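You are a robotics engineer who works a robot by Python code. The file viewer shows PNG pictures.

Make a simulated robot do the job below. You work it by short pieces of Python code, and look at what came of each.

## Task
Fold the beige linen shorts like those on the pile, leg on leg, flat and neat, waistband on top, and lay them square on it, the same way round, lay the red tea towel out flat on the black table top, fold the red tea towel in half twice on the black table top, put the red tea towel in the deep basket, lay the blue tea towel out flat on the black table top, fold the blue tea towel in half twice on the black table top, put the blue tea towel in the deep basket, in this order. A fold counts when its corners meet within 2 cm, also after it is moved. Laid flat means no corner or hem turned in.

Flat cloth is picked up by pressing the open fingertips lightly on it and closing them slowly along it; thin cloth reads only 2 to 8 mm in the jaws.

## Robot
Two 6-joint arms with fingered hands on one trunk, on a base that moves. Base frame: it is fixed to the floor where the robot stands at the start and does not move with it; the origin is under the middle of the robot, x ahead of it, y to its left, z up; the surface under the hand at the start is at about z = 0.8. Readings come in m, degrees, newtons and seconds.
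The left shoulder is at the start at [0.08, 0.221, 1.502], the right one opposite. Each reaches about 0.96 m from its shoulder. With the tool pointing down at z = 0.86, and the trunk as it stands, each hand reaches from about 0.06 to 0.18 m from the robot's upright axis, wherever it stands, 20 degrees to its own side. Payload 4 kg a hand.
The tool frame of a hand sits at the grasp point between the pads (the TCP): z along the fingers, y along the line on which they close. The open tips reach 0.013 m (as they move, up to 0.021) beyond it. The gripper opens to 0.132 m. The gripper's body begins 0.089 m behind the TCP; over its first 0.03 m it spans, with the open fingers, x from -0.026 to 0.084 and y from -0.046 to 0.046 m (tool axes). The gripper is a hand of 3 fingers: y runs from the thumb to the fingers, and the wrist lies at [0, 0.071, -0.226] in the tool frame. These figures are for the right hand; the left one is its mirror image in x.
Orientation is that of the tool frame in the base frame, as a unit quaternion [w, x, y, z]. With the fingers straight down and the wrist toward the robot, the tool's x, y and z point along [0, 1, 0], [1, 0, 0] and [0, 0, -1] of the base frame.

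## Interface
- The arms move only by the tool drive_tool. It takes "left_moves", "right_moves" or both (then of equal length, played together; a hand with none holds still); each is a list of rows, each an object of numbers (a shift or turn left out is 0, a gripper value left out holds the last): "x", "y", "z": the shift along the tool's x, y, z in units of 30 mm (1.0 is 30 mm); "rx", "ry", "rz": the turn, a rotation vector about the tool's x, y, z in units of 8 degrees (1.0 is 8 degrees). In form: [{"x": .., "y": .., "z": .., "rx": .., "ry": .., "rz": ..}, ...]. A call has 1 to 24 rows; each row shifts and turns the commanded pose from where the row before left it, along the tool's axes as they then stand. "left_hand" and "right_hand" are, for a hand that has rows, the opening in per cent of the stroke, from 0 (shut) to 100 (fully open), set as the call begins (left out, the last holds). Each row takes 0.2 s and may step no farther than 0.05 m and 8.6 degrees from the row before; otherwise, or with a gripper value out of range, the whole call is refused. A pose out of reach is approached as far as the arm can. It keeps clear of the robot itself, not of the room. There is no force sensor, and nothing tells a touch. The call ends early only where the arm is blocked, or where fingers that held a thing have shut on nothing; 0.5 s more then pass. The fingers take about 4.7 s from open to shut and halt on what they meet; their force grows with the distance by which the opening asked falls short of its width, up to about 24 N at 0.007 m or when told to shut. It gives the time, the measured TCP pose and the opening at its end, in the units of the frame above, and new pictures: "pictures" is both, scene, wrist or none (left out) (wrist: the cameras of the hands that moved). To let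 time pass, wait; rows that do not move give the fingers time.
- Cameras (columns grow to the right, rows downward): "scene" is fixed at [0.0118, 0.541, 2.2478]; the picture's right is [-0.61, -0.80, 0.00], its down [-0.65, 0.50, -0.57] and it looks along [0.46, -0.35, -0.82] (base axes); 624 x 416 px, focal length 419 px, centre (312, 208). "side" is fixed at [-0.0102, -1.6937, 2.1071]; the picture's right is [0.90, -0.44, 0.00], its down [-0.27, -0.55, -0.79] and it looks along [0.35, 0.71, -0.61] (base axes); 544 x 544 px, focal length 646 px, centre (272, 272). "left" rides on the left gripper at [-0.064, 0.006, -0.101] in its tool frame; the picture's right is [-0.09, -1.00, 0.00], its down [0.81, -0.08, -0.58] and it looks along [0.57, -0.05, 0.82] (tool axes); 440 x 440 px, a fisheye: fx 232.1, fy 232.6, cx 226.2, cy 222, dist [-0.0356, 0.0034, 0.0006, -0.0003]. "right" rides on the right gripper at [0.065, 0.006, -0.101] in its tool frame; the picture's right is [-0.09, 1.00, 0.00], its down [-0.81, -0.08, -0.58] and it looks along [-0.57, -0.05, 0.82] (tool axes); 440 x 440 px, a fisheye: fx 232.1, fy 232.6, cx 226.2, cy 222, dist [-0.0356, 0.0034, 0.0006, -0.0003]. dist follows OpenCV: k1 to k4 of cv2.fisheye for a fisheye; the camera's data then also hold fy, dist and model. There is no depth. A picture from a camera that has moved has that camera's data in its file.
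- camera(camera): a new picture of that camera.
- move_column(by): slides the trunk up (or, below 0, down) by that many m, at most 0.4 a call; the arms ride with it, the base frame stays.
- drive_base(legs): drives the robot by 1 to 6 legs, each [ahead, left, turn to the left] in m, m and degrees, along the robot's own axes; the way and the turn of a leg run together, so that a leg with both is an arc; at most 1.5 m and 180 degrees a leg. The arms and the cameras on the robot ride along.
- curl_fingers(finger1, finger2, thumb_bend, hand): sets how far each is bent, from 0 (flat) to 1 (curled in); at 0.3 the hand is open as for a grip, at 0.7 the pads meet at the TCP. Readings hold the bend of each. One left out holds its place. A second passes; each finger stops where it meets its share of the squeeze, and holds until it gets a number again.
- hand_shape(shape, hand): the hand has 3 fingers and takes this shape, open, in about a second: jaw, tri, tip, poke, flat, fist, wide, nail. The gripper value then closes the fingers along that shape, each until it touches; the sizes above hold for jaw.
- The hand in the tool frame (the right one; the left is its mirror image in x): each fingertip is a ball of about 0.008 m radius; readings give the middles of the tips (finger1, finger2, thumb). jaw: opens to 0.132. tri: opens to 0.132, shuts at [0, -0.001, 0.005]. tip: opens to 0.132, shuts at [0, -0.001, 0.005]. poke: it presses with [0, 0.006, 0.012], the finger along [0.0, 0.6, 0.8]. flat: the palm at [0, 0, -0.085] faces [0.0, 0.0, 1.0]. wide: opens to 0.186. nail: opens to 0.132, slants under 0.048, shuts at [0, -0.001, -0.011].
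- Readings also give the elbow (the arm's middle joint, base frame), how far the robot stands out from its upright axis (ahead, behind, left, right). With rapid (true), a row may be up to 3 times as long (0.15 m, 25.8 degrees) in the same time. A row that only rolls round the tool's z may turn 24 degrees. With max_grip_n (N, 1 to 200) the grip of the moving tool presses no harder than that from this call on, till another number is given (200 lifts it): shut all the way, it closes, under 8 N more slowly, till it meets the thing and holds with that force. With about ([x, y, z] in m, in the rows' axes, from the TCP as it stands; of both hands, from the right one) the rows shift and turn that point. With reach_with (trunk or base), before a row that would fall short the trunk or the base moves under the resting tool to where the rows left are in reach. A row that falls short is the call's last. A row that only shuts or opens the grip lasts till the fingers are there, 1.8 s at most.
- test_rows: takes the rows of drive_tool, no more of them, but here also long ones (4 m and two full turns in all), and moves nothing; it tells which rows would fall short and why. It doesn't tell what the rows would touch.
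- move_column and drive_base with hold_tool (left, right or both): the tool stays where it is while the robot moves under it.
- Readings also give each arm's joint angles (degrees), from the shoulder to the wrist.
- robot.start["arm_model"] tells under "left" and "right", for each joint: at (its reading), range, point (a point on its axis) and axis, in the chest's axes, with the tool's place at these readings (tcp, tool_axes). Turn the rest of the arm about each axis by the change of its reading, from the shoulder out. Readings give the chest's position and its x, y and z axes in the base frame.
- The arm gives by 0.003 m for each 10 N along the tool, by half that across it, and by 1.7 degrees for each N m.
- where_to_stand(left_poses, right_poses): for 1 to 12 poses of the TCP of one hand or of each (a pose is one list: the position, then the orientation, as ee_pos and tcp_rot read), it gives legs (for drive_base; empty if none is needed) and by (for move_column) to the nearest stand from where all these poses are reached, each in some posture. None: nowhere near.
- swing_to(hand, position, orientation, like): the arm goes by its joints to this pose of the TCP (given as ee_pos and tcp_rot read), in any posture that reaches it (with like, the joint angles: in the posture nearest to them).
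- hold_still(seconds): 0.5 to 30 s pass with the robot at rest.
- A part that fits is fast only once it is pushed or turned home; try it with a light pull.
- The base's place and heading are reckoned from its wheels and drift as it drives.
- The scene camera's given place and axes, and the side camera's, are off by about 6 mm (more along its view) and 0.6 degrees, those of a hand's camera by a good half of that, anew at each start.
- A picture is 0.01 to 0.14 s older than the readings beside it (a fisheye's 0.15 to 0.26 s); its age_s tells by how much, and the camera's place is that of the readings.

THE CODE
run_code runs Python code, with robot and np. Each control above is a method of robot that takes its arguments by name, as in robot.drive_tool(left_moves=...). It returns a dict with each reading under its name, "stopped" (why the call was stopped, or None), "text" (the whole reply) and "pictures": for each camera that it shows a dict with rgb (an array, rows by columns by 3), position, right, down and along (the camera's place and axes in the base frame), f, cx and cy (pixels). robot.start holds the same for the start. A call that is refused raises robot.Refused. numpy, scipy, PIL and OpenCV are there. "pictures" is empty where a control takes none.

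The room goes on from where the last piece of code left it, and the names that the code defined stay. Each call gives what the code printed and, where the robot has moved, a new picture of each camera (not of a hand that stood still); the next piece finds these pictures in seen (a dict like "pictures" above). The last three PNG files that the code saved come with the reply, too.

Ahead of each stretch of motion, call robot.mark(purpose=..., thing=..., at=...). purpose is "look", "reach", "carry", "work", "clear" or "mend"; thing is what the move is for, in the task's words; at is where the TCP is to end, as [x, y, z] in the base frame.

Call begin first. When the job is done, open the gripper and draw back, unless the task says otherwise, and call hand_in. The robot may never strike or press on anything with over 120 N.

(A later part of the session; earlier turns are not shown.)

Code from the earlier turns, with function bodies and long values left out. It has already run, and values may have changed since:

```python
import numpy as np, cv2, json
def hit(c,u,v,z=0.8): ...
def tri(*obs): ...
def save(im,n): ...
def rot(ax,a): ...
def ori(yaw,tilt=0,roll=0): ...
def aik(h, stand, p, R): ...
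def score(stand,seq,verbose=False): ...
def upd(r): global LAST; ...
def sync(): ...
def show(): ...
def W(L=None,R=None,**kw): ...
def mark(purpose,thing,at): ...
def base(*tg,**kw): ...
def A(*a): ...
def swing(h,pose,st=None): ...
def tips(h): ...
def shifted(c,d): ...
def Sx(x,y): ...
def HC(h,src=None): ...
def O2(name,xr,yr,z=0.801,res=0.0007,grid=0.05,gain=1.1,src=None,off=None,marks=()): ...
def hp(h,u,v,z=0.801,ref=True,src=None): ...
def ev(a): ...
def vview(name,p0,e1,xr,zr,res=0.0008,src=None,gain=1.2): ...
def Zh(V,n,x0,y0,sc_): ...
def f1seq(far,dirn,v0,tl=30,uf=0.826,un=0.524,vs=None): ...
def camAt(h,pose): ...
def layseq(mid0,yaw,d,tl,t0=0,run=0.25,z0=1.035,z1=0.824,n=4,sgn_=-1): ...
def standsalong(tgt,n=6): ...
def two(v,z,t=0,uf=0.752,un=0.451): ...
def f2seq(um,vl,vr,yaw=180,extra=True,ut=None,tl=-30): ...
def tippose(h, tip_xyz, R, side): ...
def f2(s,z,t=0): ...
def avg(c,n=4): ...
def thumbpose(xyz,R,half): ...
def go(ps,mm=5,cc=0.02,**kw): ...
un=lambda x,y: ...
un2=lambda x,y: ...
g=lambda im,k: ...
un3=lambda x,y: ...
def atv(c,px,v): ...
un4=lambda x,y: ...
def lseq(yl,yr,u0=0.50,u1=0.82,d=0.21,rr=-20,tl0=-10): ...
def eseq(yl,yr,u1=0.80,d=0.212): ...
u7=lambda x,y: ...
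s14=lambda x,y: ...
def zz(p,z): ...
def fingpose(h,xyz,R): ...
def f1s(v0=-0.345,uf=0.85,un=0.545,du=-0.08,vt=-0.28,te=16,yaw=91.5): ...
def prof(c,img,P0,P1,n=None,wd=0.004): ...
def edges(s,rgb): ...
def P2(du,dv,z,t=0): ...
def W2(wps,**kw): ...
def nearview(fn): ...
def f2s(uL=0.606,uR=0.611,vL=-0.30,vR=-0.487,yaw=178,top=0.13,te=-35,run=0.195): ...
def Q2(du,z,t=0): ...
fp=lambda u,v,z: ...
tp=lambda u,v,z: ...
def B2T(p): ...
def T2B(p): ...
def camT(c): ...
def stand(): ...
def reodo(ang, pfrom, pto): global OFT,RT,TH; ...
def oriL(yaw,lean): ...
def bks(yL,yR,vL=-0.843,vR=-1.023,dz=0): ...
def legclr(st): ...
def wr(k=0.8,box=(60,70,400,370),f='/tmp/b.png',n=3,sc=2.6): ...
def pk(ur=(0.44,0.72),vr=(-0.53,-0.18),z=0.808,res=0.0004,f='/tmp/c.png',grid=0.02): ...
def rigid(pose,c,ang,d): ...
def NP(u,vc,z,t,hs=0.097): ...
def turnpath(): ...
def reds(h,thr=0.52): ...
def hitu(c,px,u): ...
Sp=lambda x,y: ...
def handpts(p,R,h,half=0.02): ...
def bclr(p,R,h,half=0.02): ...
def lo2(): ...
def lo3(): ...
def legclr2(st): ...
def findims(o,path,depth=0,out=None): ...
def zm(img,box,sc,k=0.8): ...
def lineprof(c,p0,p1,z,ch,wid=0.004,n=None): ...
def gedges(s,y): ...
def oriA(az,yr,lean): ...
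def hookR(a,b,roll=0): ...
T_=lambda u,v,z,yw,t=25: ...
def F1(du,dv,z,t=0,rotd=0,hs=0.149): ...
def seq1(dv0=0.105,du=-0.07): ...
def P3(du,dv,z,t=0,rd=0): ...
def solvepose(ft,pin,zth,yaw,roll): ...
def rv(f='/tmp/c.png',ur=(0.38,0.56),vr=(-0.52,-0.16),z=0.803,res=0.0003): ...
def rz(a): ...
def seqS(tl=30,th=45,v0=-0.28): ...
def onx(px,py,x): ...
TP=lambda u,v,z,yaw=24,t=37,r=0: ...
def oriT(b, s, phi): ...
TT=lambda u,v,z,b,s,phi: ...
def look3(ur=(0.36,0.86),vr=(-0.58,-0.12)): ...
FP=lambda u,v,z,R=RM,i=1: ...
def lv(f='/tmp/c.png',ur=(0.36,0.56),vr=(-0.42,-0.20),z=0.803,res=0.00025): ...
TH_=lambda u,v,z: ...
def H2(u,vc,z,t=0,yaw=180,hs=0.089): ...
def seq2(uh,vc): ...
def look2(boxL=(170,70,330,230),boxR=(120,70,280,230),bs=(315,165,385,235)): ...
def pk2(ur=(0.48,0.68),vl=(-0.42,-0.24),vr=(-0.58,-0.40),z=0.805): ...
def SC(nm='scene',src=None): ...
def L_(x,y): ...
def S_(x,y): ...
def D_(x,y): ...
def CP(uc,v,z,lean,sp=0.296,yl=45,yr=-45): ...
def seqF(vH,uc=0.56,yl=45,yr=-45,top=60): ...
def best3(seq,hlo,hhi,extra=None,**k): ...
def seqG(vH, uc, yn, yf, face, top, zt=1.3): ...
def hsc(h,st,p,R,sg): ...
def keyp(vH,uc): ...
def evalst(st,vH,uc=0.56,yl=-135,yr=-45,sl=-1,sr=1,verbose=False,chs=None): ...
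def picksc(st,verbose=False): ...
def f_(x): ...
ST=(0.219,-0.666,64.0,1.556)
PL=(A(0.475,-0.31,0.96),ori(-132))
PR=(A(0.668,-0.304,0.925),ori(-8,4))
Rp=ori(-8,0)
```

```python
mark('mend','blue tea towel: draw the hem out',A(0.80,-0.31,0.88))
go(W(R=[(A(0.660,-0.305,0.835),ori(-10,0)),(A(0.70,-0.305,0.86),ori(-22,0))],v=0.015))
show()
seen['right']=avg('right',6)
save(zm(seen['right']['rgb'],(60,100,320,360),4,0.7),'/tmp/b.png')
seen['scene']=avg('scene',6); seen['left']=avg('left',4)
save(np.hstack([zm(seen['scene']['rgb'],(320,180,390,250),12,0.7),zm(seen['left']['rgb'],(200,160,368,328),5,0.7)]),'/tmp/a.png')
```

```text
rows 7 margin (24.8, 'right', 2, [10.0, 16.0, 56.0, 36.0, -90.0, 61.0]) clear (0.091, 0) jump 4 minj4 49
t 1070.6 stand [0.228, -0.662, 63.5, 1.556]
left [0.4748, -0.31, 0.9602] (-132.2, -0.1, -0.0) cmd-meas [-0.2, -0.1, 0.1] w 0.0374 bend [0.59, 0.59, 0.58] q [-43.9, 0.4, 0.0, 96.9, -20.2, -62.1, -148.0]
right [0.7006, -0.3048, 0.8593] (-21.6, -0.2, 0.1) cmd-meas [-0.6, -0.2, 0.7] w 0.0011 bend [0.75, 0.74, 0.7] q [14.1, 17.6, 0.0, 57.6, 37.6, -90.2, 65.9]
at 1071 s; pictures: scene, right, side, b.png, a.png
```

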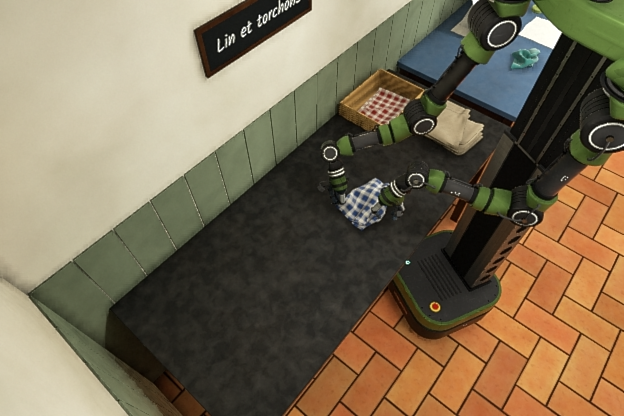

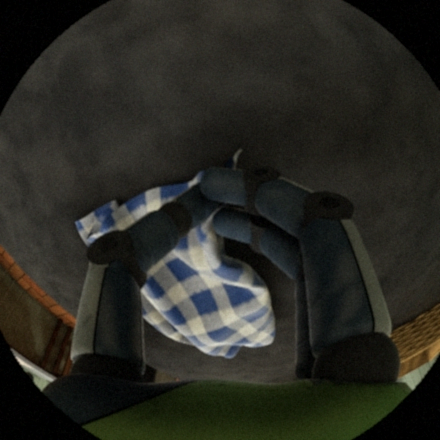

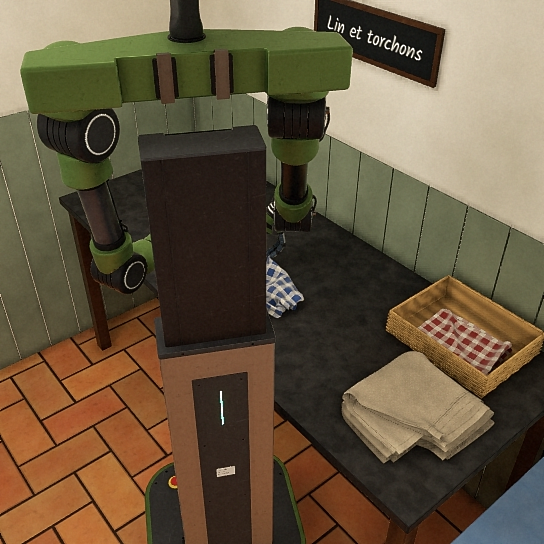

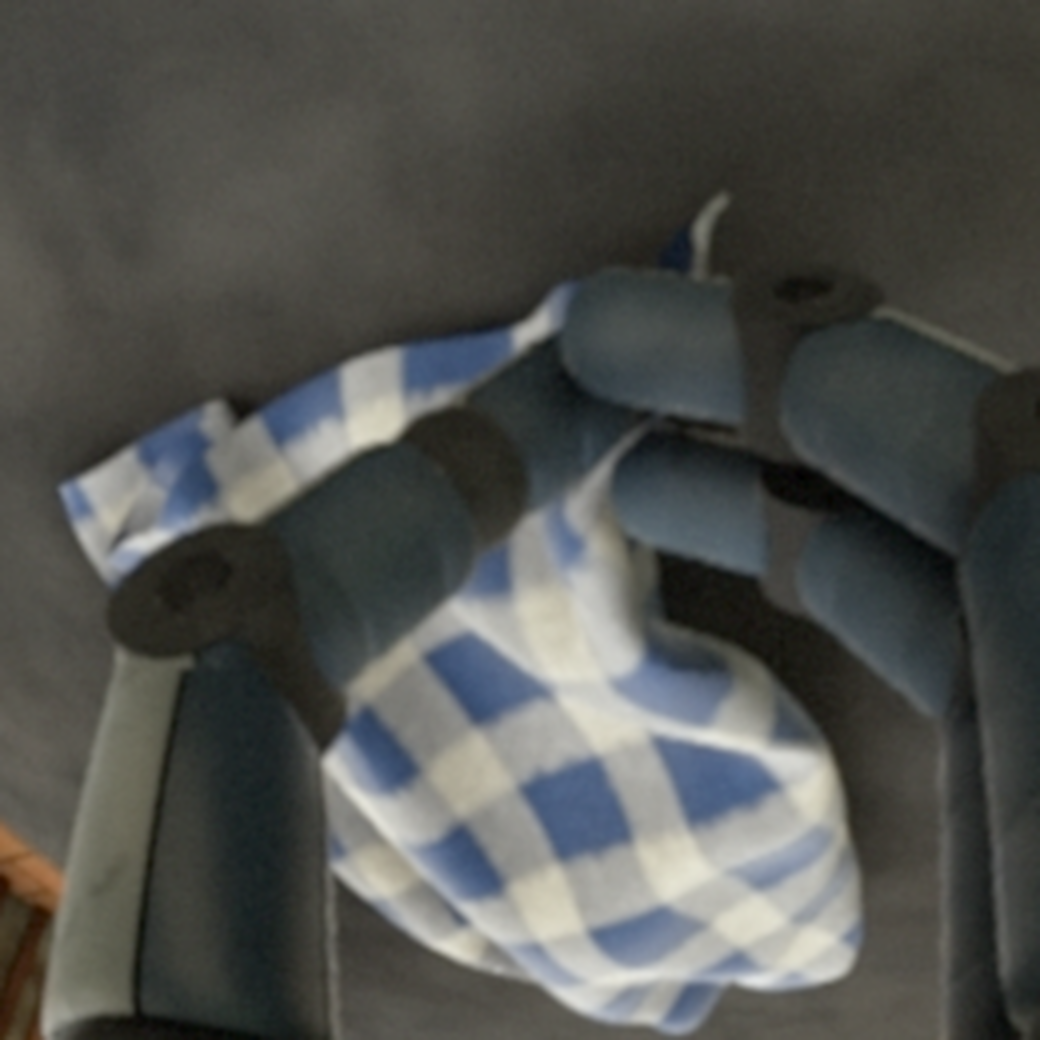

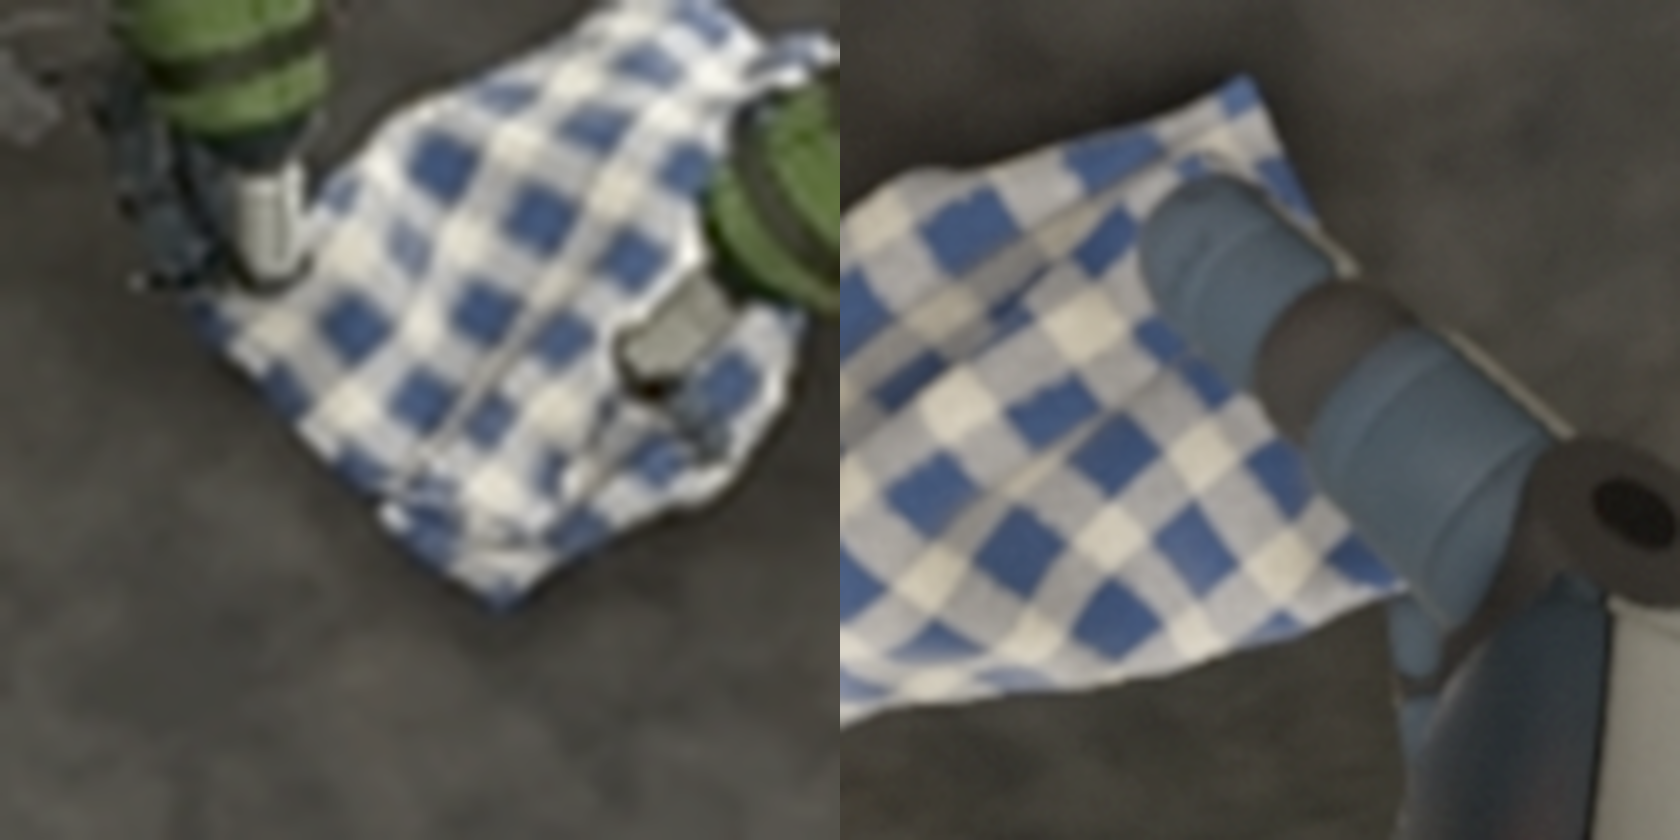

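```python
go(W(R=[(A(0.76,-0.295,0.92),ori(-40,0)),(A(0.80,-0.285,0.97),ori(-50,0))],v=0.025))
show()
seen['right']=avg('right',6); seen['scene']=avg('scene',6); seen['left']=avg('left',6)
save(zm(seen['right']['rgb'],(60,100,320,360),4,0.7),'/tmp/b.png')
save(np.hstack([zm(seen['scene']['rgb'],(300,160,390,250),9.33,0.7)[:839],zm(seen['left']['rgb'],(200,160,368,328),5,0.7)[:839]]),'/tmp/a.png')
```

```text
rows 8 margin (24.8, 'right', 1, [16.0, 17.0, 62.0, 38.0, -90.0, 72.0]) clear (0.12, 0) jump 5 minj4 60
t 1073.1 stand [0.228, -0.662, 63.5, 1.556]
left [0.4749, -0.3102, 0.9603] (-132.2, -0.1, -0.0) cmd-meas [-0.3, 0.1, 0.0] w 0.0374 bend [0.59, 0.59, 0.58] q [-43.9, 0.4, 0.0, 96.9, -20.2, -62.1, -147.9]
right [0.8006, -0.2852, 0.9698] (-49.8, -0.2, 0.1) cmd-meas [-0.6, 0.2, 0.2] w 0.0011 bend [0.75, 0.74, 0.7] q [21.4, 22.2, 0.0, 69.7, 40.1, -90.0, 92.6]
at 1073 s; pictures: scene, right, side, b.png, a.png
```

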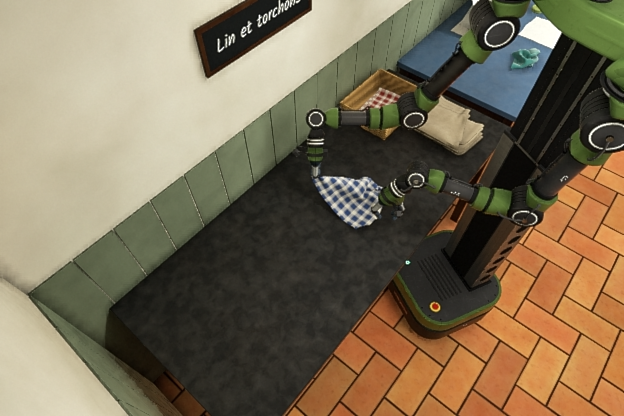

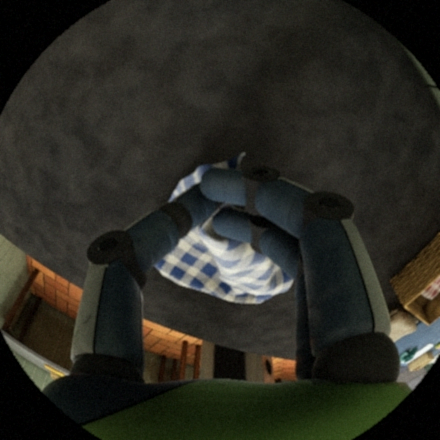

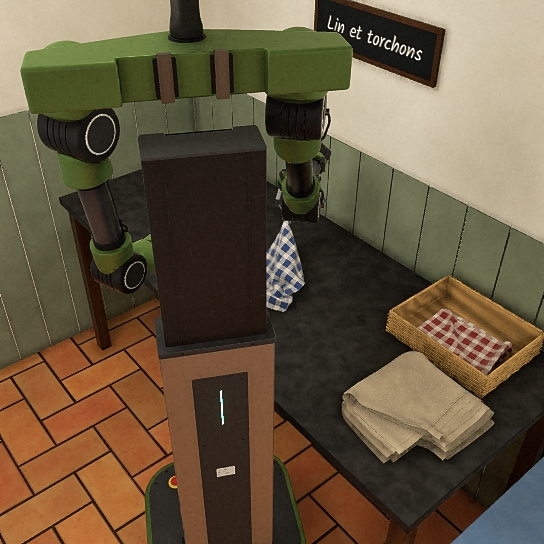

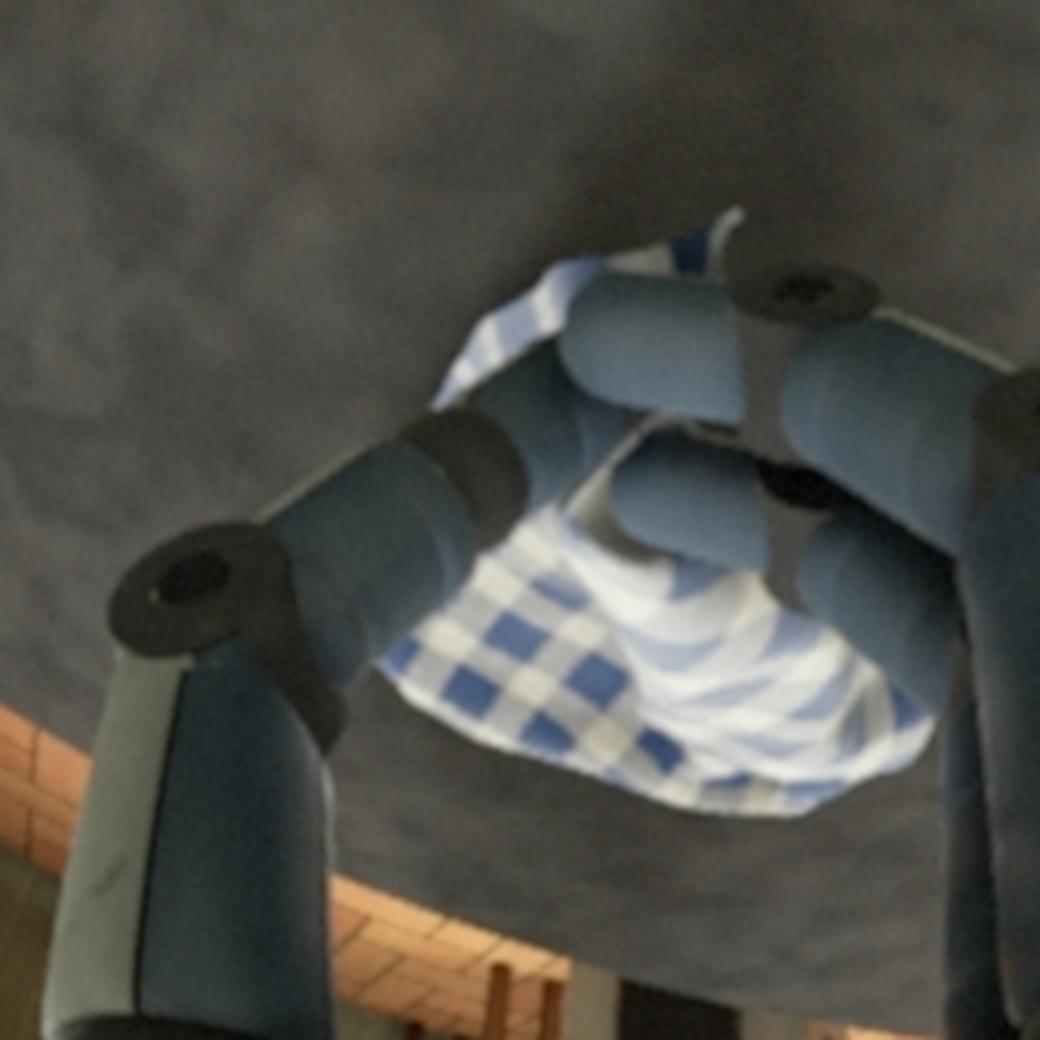

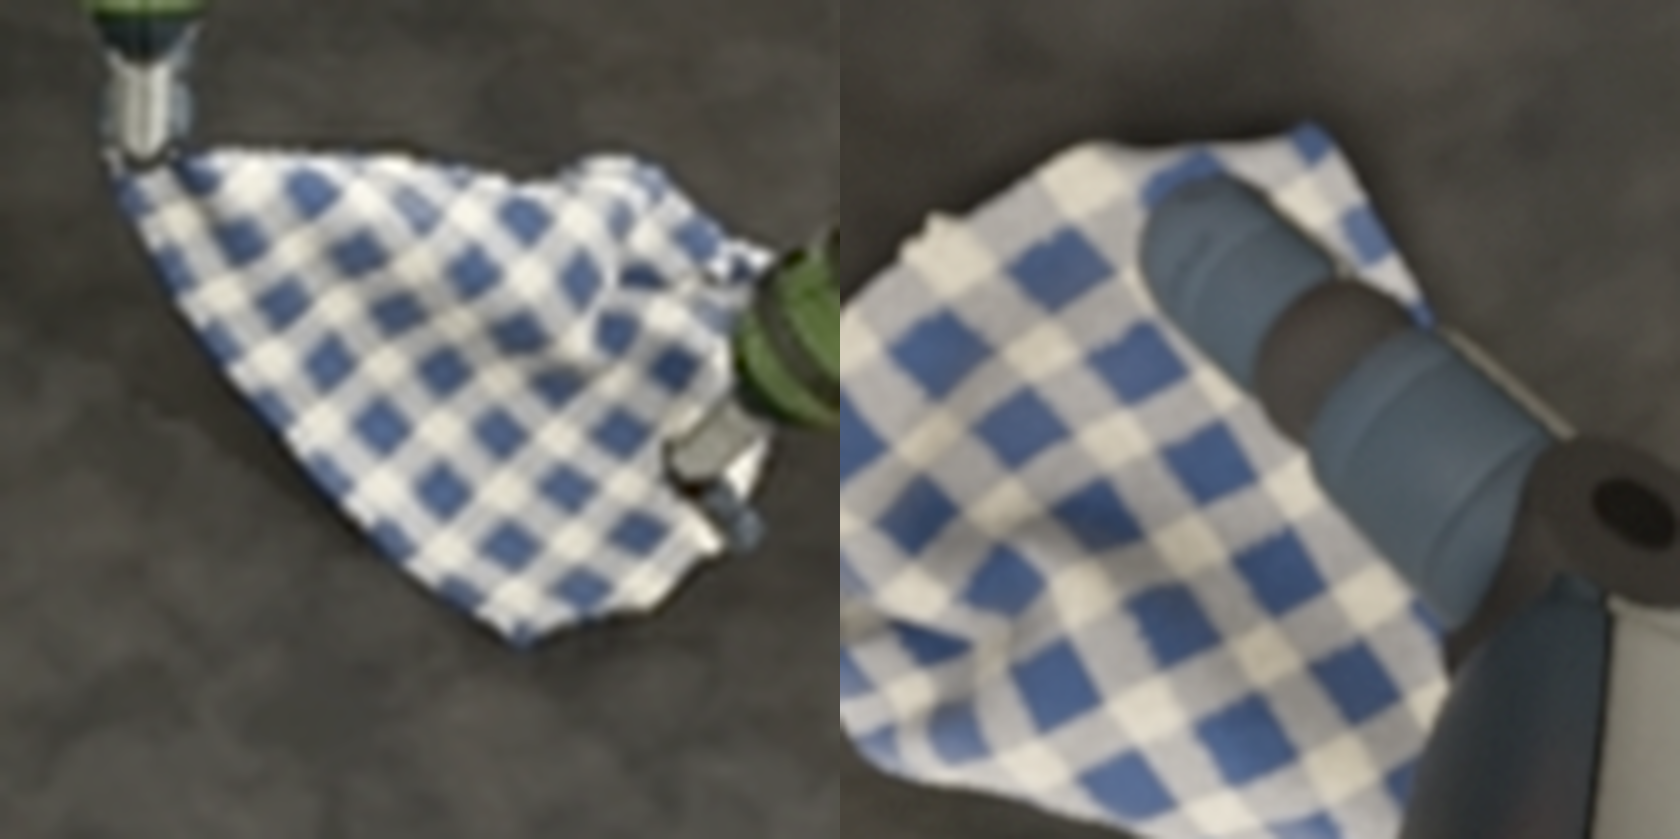

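```python
go(W(R=[(A(0.80,-0.265,1.03),ori(-50,0)),(A(0.785,-0.25,1.09),ori(-50,0))],v=0.025))
show()
def lk(bs=(290,140,400,250),bl=(150,120,370,340)):
    seen['scene']=avg('scene',6); seen['left']=avg('left',6)
    save(np.hstack([zm(seen['scene']['rgb'],bs,880/(bs[3]-bs[1]),0.7)[:879],zm(seen['left']['rgb'],bl,880/(bl[3]-bl[1]),0.7)[:879]]),'/tmp/a.png')
lk()
```

```text
rows 7 margin (13.8, 'right', 6, [17.0, 25.0, 84.0, 40.0, -101.0, 107.0]) clear (0.125, 6) jump 3 minj4 71
t 1075.2 stand [0.228, -0.662, 63.5, 1.556]
left [0.4749, -0.3101, 0.9602] (-132.2, -0.1, -0.0) cmd-meas [-0.3, 0.0, 0.1] w 0.0374 bend [0.59, 0.59, 0.58] q [-43.9, 0.3, 0.0, 96.9, -20.2, -62.1, -147.9]
right [0.7851, -0.2506, 1.0896] (-49.8, -0.1, 0.0) cmd-meas [-0.1, 0.6, 0.4] w 0.0011 bend [0.75, 0.74, 0.7] q [17.5, 25.9, 0.0, 84.1, 40.8, -101.4, 107.2]
at 1075 s; pictures: scene, right, side, a.png
```

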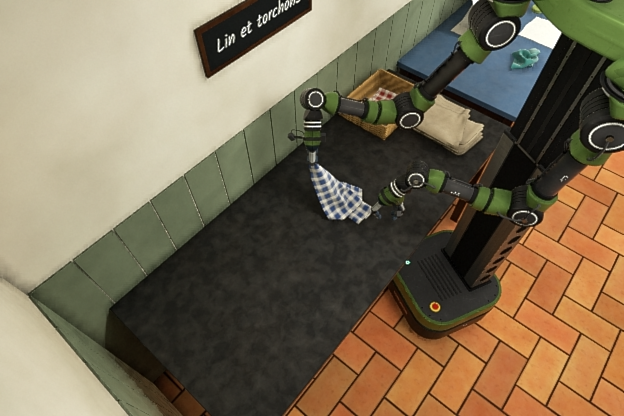

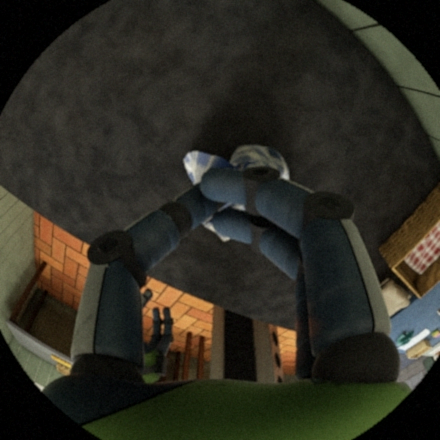

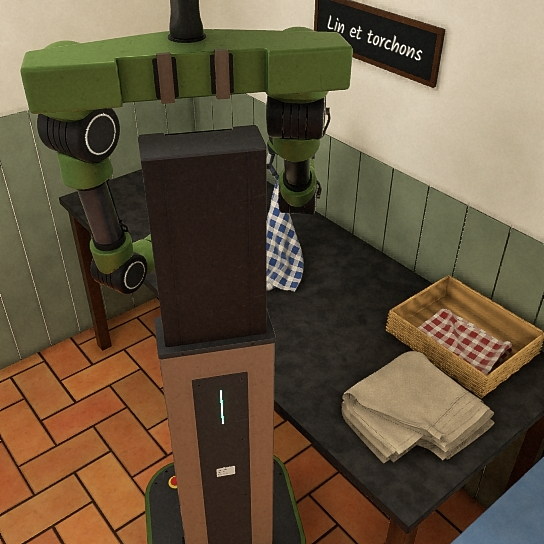

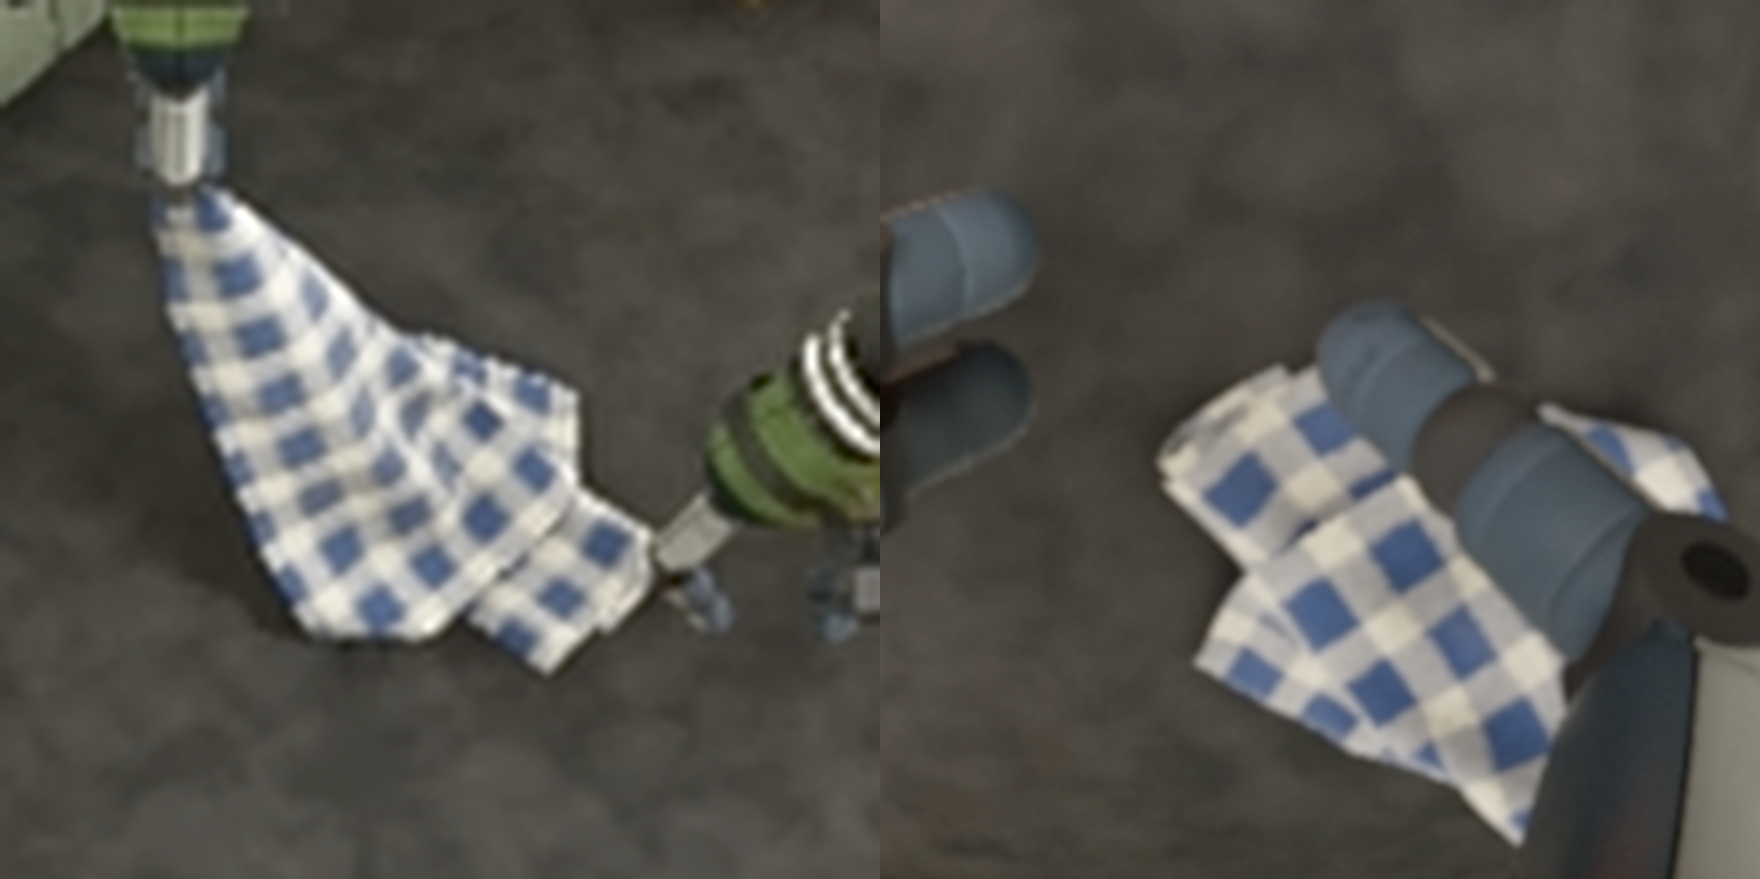

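```python
go(W(R=[(A(0.75,-0.235,1.135),ori(-52,0)),(A(0.705,-0.225,1.165),rot('x',12)@ori(-55,0))],v=0.025))
show()
lk((290,140,400,250),(150,120,370,340))
seen['right']=avg('right',4); seen['side']=avg('side',4)
save(np.hstack([zm(seen['right']['rgb'],(120,80,320,280),4,0.7),zm(seen['side']['rgb'],(220,140,380,300),5,0.7)]),'/tmp/b.png')
```

```text
rows 7 margin (11.6, 'right', 2, [14.0, 25.0, 91.0, 40.0, -103.0, 115.0]) clear (0.111, 3) jump 5 minj4 86
t 1077.2 stand [0.228, -0.662, 63.5, 1.556]
left [0.4747, -0.31, 0.9602] (-132.2, -0.1, -0.0) cmd-meas [-0.1, -0.1, 0.1] w 0.0374 bend [0.59, 0.59, 0.58] q [-43.9, 0.4, 0.0, 96.9, -20.2, -62.1, -148.0]
right [0.705, -0.226, 1.165] (-55.6, -10.1, 6.8) cmd-meas [-0.0, 1.0, 0.0] w 0.0011 bend [0.75, 0.74, 0.7] q [12.0, 18.5, 0.0, 106.0, 45.6, -96.5, 121.1]
at 1078 s; pictures: scene, right, side, a.png, b.png
```

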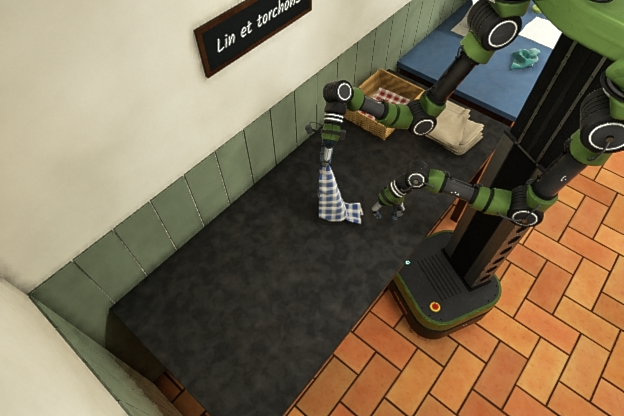

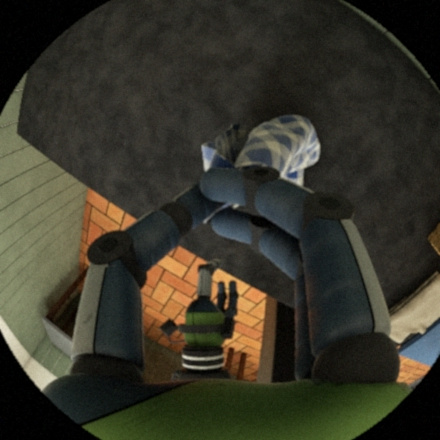

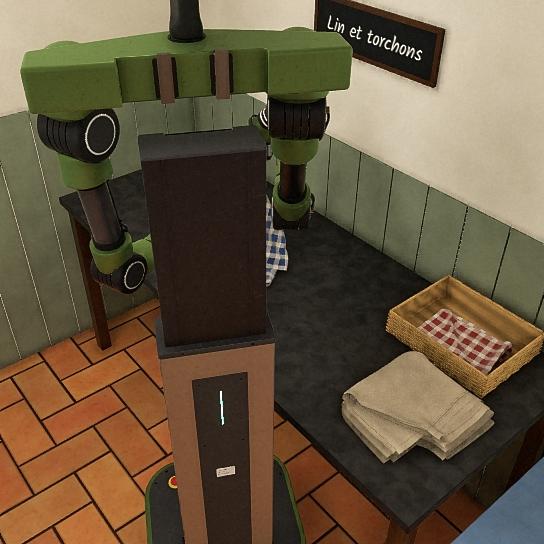

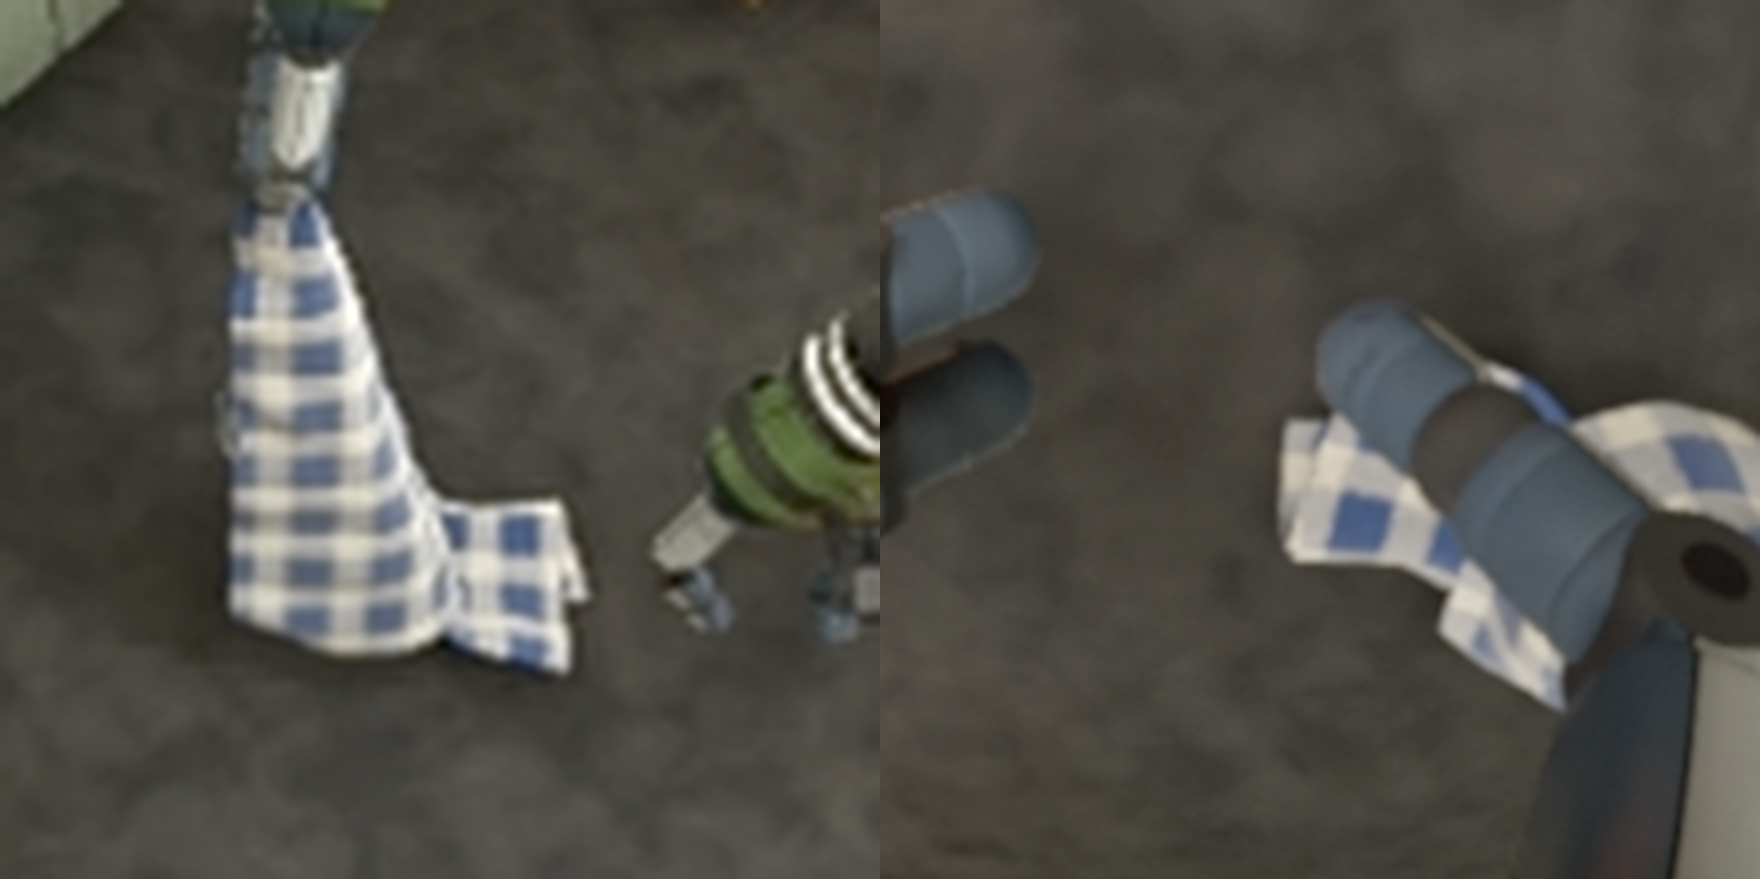

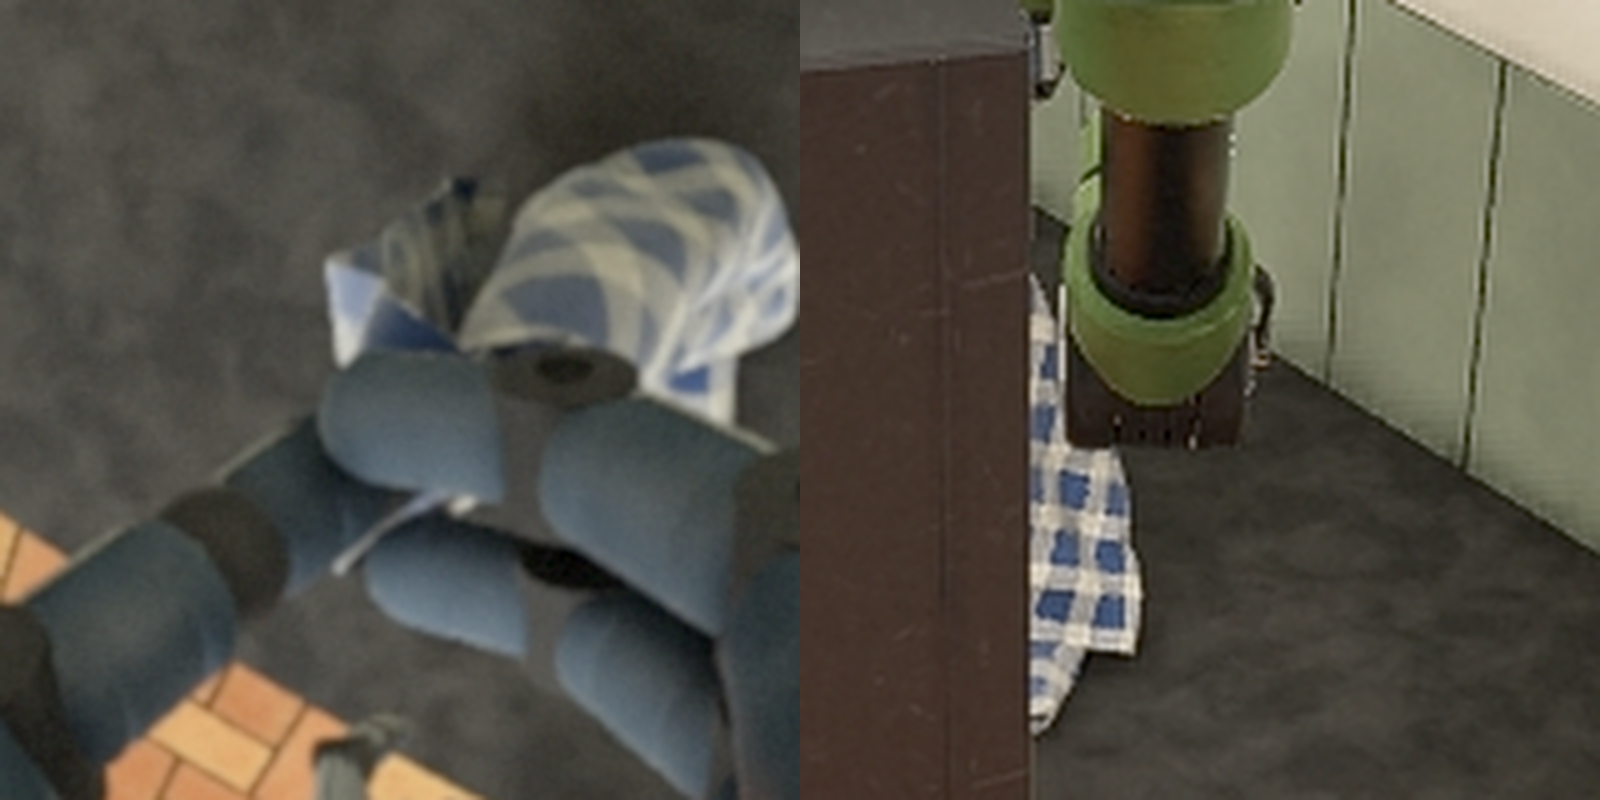

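```python
cs=SC(); cr=HC('right'); cl=HC('left')
print(tri((cs,290+235/8-.5,140+608/8-.5),(cr,120+465/4-.5,80+182/4-.5)))
wr(0.7,(100,60,440,400),sc=2.6)
for p in[(330,652),(440,632),(570,672),(560,502),(590,600)]: print(p,hit(cs,290+p[0]/8-.5,140+p[1]/8-.5,0.805).round(3))
```

```text
(array([ 0.69842981, -0.19062067,  0.88606985]), [0.0008, 0.0008])
(330, 652) [ 0.677 -0.244  0.805]
(440, 632) [ 0.641 -0.29   0.805]
(570, 672) [ 0.575 -0.314  0.805]
(560, 502) [ 0.643 -0.397  0.805]
(590, 600) [ 0.594 -0.356  0.805]
at 1078 s; pictures: b.png
```

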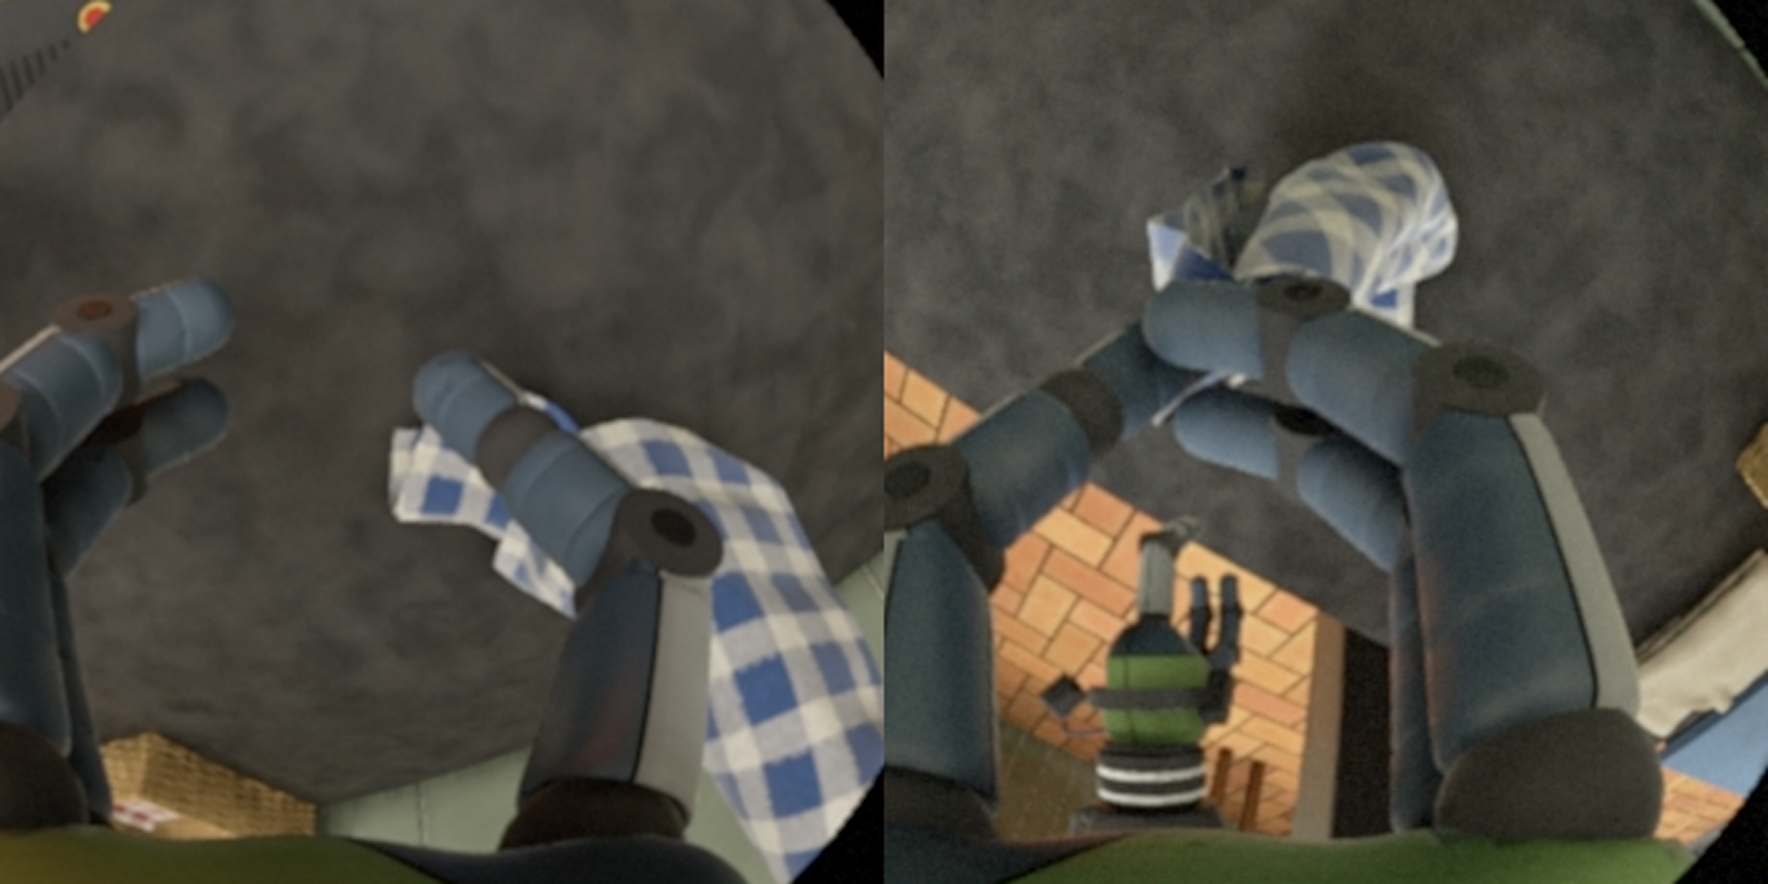

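```python
cs=SC(); cr=HC('right'); cl=HC('left')
print(tri((cs,290+235/8-.5,140+608/8-.5),(cl,100+785/2.6-.5,60+490/2.6-.5)))
print(tri((cs,290+330/8-.5,140+652/8-.5),(cl,100+650/2.6-.5,60+420/2.6-.5)))
seen['right']=avg('right',10); seen['scene']=avg('scene',10)
save(np.hstack([zm(seen['right']['rgb'],(180,110,300,240),7,0.6),zm(seen['scene']['rgb'],(308,150,354,180),30.33,0.7)[:910,:900] if 0 else zm(seen['scene']['rgb'],(311,150,346,185),26,0.7)]),'/tmp/b.png')
print(tips('right').round(4))
```

```text
(array([ 0.69444776, -0.18695908,  0.89088606]), [0.0018, 0.0018])
(array([ 0.66886726, -0.23366829,  0.82050597]), [0.0028, 0.0028])
[[ 0.7146 -0.2191  1.1691]
 [ 0.6956 -0.2336  1.1635]
 [ 0.6987 -0.2165  1.1623]]
at 1078 s; pictures: b.png
```

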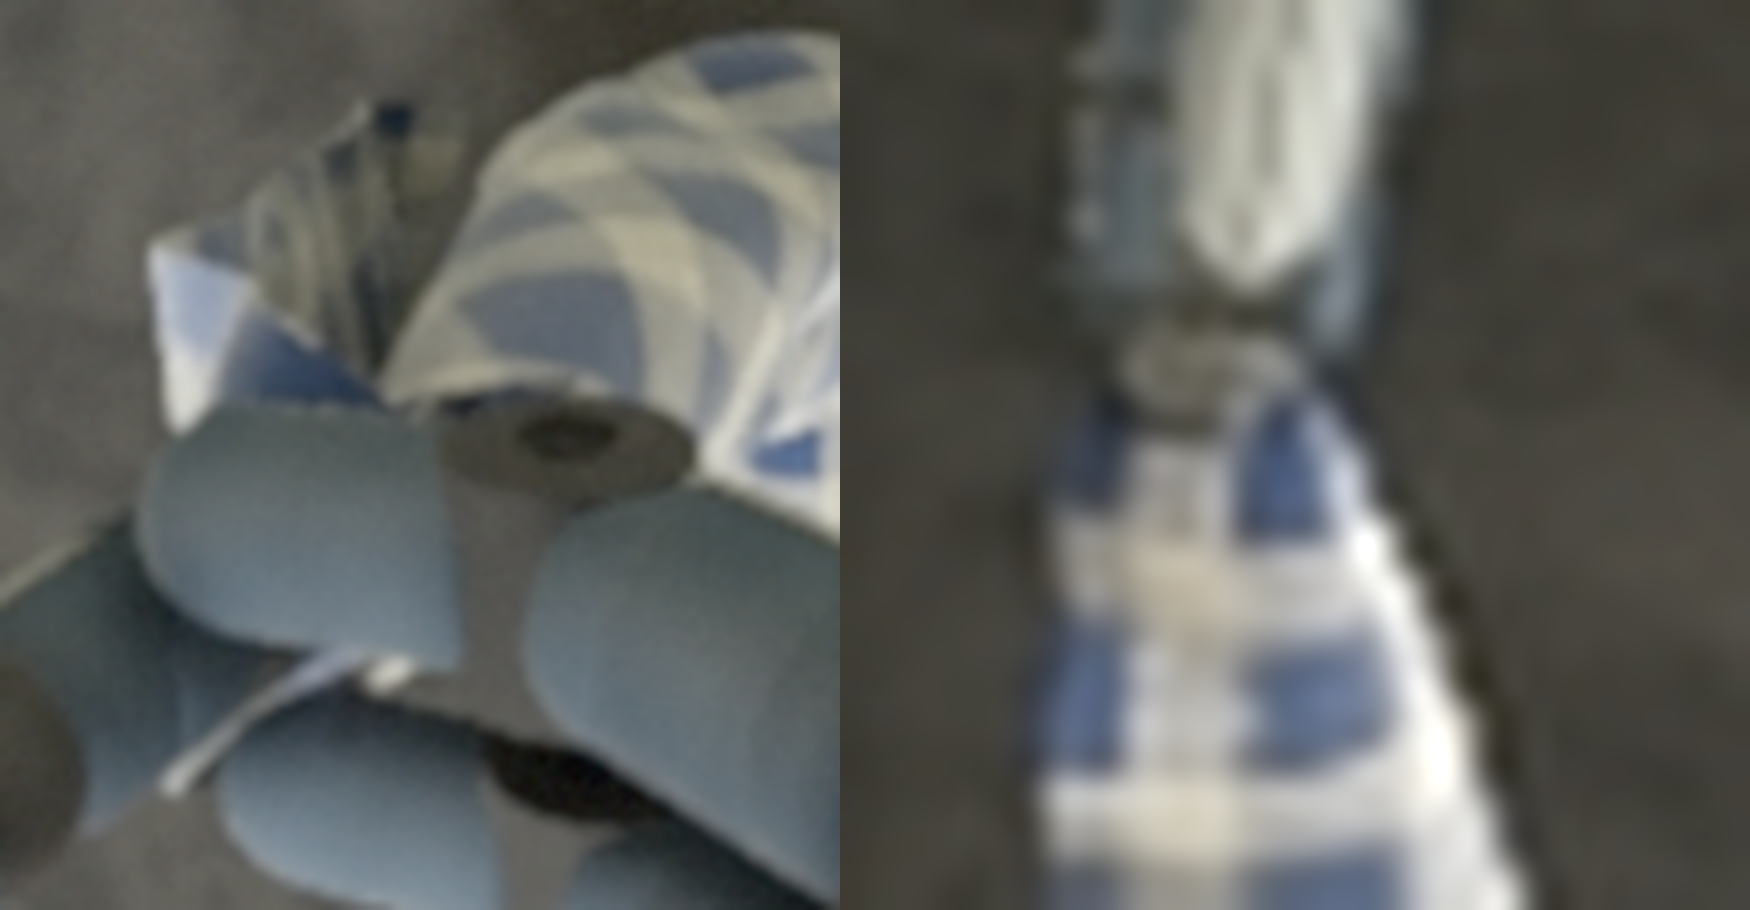

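```python
st=stand()
def LB(az,lean): return rot('z',az)@rot('y',-lean)@ori(-90)
for p in[A(0.42,-0.27,0.95),A(0.55,-0.22,0.93),A(0.62,-0.2,0.93),A(0.68,-0.19,0.91)]:
    for az in(0,-30,-60,-90):
        print(p,az,[aik('left',st,p,LB(az,l))[0].round(0).astype(int).tolist() for l in(45,70)])
for p in[A(0.60,-0.19,1.19),A(0.55,-0.19,1.19)]:
    for y in(-55,-30,0):
        print(p,y,[aik('right',st,p,rot('x',l)@ori(y))[0].round(0).astype(int).tolist() for l in(15,35)])
for l in(0,-20,-40): print(l,aik('left',st,A(0.385,-0.25,0.83),rot('x',l)@ori(-90))[0].round(0))
```

```text
[ 0.42 -0.27  0.95] 0 [[-26, -20, 103, -22, -28, -97], [-17, -21, 88, 145, -9, 110]]
[ 0.42 -0.27  0.95] -30 [[-10, -12, 96, 45, -41, -179], [0, -8, 78, 87, -49, 153]]
[ 0.42 -0.27  0.95] -60 [[-7, 1, 82, 57, -67, 155], [0, 11, 55, 79, -77, 146]]
[ 0.42 -0.27  0.95] -90 [[-10, 16, 63, 57, -87, 136], [-7, 37, 5, 69, -92, 126]]
[ 0.55 -0.22  0.93] 0 [[-32, 1, 79, -33, -29, -83], [-27, 0, 66, -152, -10, 50]]
[ 0.55 -0.22  0.93] -30 [[-20, 8, 70, 41, -31, -173], [-13, 13, 48, 102, -38, 140]]
[ 0.55 -0.22  0.93] -60 [[-16, 25, 47, 62, -53, 148], [-11, 37, -5, 89, -66, 130]]
[ 0.55 -0.22  0.93] -90 [[-17, 45, -4, 62, -71, 122], [-14, 42, -45, 73, -88, 132]]
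[ 0.62 -0.2   0.93] 0 [[-34, 13, 64, -39, -27, -75], [-31, 12, 50, -146, -15, 46]]
[ 0.62 -0.2   0.93] -30 [[-24, 21, 53, 43, -24, -174], [-18, 34, 12, 123, -40, 117]]
[ 0.62 -0.2   0.93] -60 [[-20, 44, 6, 74, -45, 133], [-15, 40, -26, 91, -63, 134]]
[ 0.62 -0.2   0.93] -90 [[-21, 48, -30, 62, -70, 126], [-17, 45, -69, 75, -86, 136]]
[ 0.68 -0.19  0.91] 0 [[-37, 28, 38, -62, -22, -50], [-34, 32, 8, -157, -30, 60]]
[ 0.68 -0.19  0.91] -30 [[-28, 41, 10, 93, -14, 135], [-22, 36, -12, 125, -36, 117]]
[ 0.68 -0.19  0.91] -60 [[-23, 45, -20, 73, -43, 136], [-18, 41, -51, 92, -60, 135]]
[ 0.68 -0.19  0.91] -90 [[-23, 49, -56, 63, -68, 128], [-20, 46, -95, 76, -84, 137]]
[ 0.6  -0.19  1.19] -55 [[-2, 15, 114, 39, -91, 131], [3, 3, 120, 51, -72, 116]]
[ 0.6  -0.19  1.19] -30 [[0, 19, 109, 48, -104, 112], [4, 8, 117, 56, -89, 96]]
[ 0.6  -0.19  1.19] 0 [[-1, 24, 103, 51, -121, 89], [3, 13, 113, 55, -109, 75]]
[ 0.55 -0.19  1.19] -55 [[-8, 12, 118, 35, -89, 136], [-5, 0, 124, 46, -68, 121]]
[ 0.55 -0.19  1.19] -30 [[-6, 16, 113, 45, -102, 116], [-3, 5, 121, 52, -85, 100]]
[ 0.55 -0.19  1.19] 0 [[-7, 22, 107, 50, -119, 94], [-3, 10, 117, 52, -105, 79]]
0 [ -35.   -0.   75.  -40.  -60. -102.]
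-20 [ -25.    7.   69.  -17.  -64. -122.]
-40 [ -17.   19.   49.    0.  -67. -136.]
at 1078 s; pictures: none, as the robot has not moved
```

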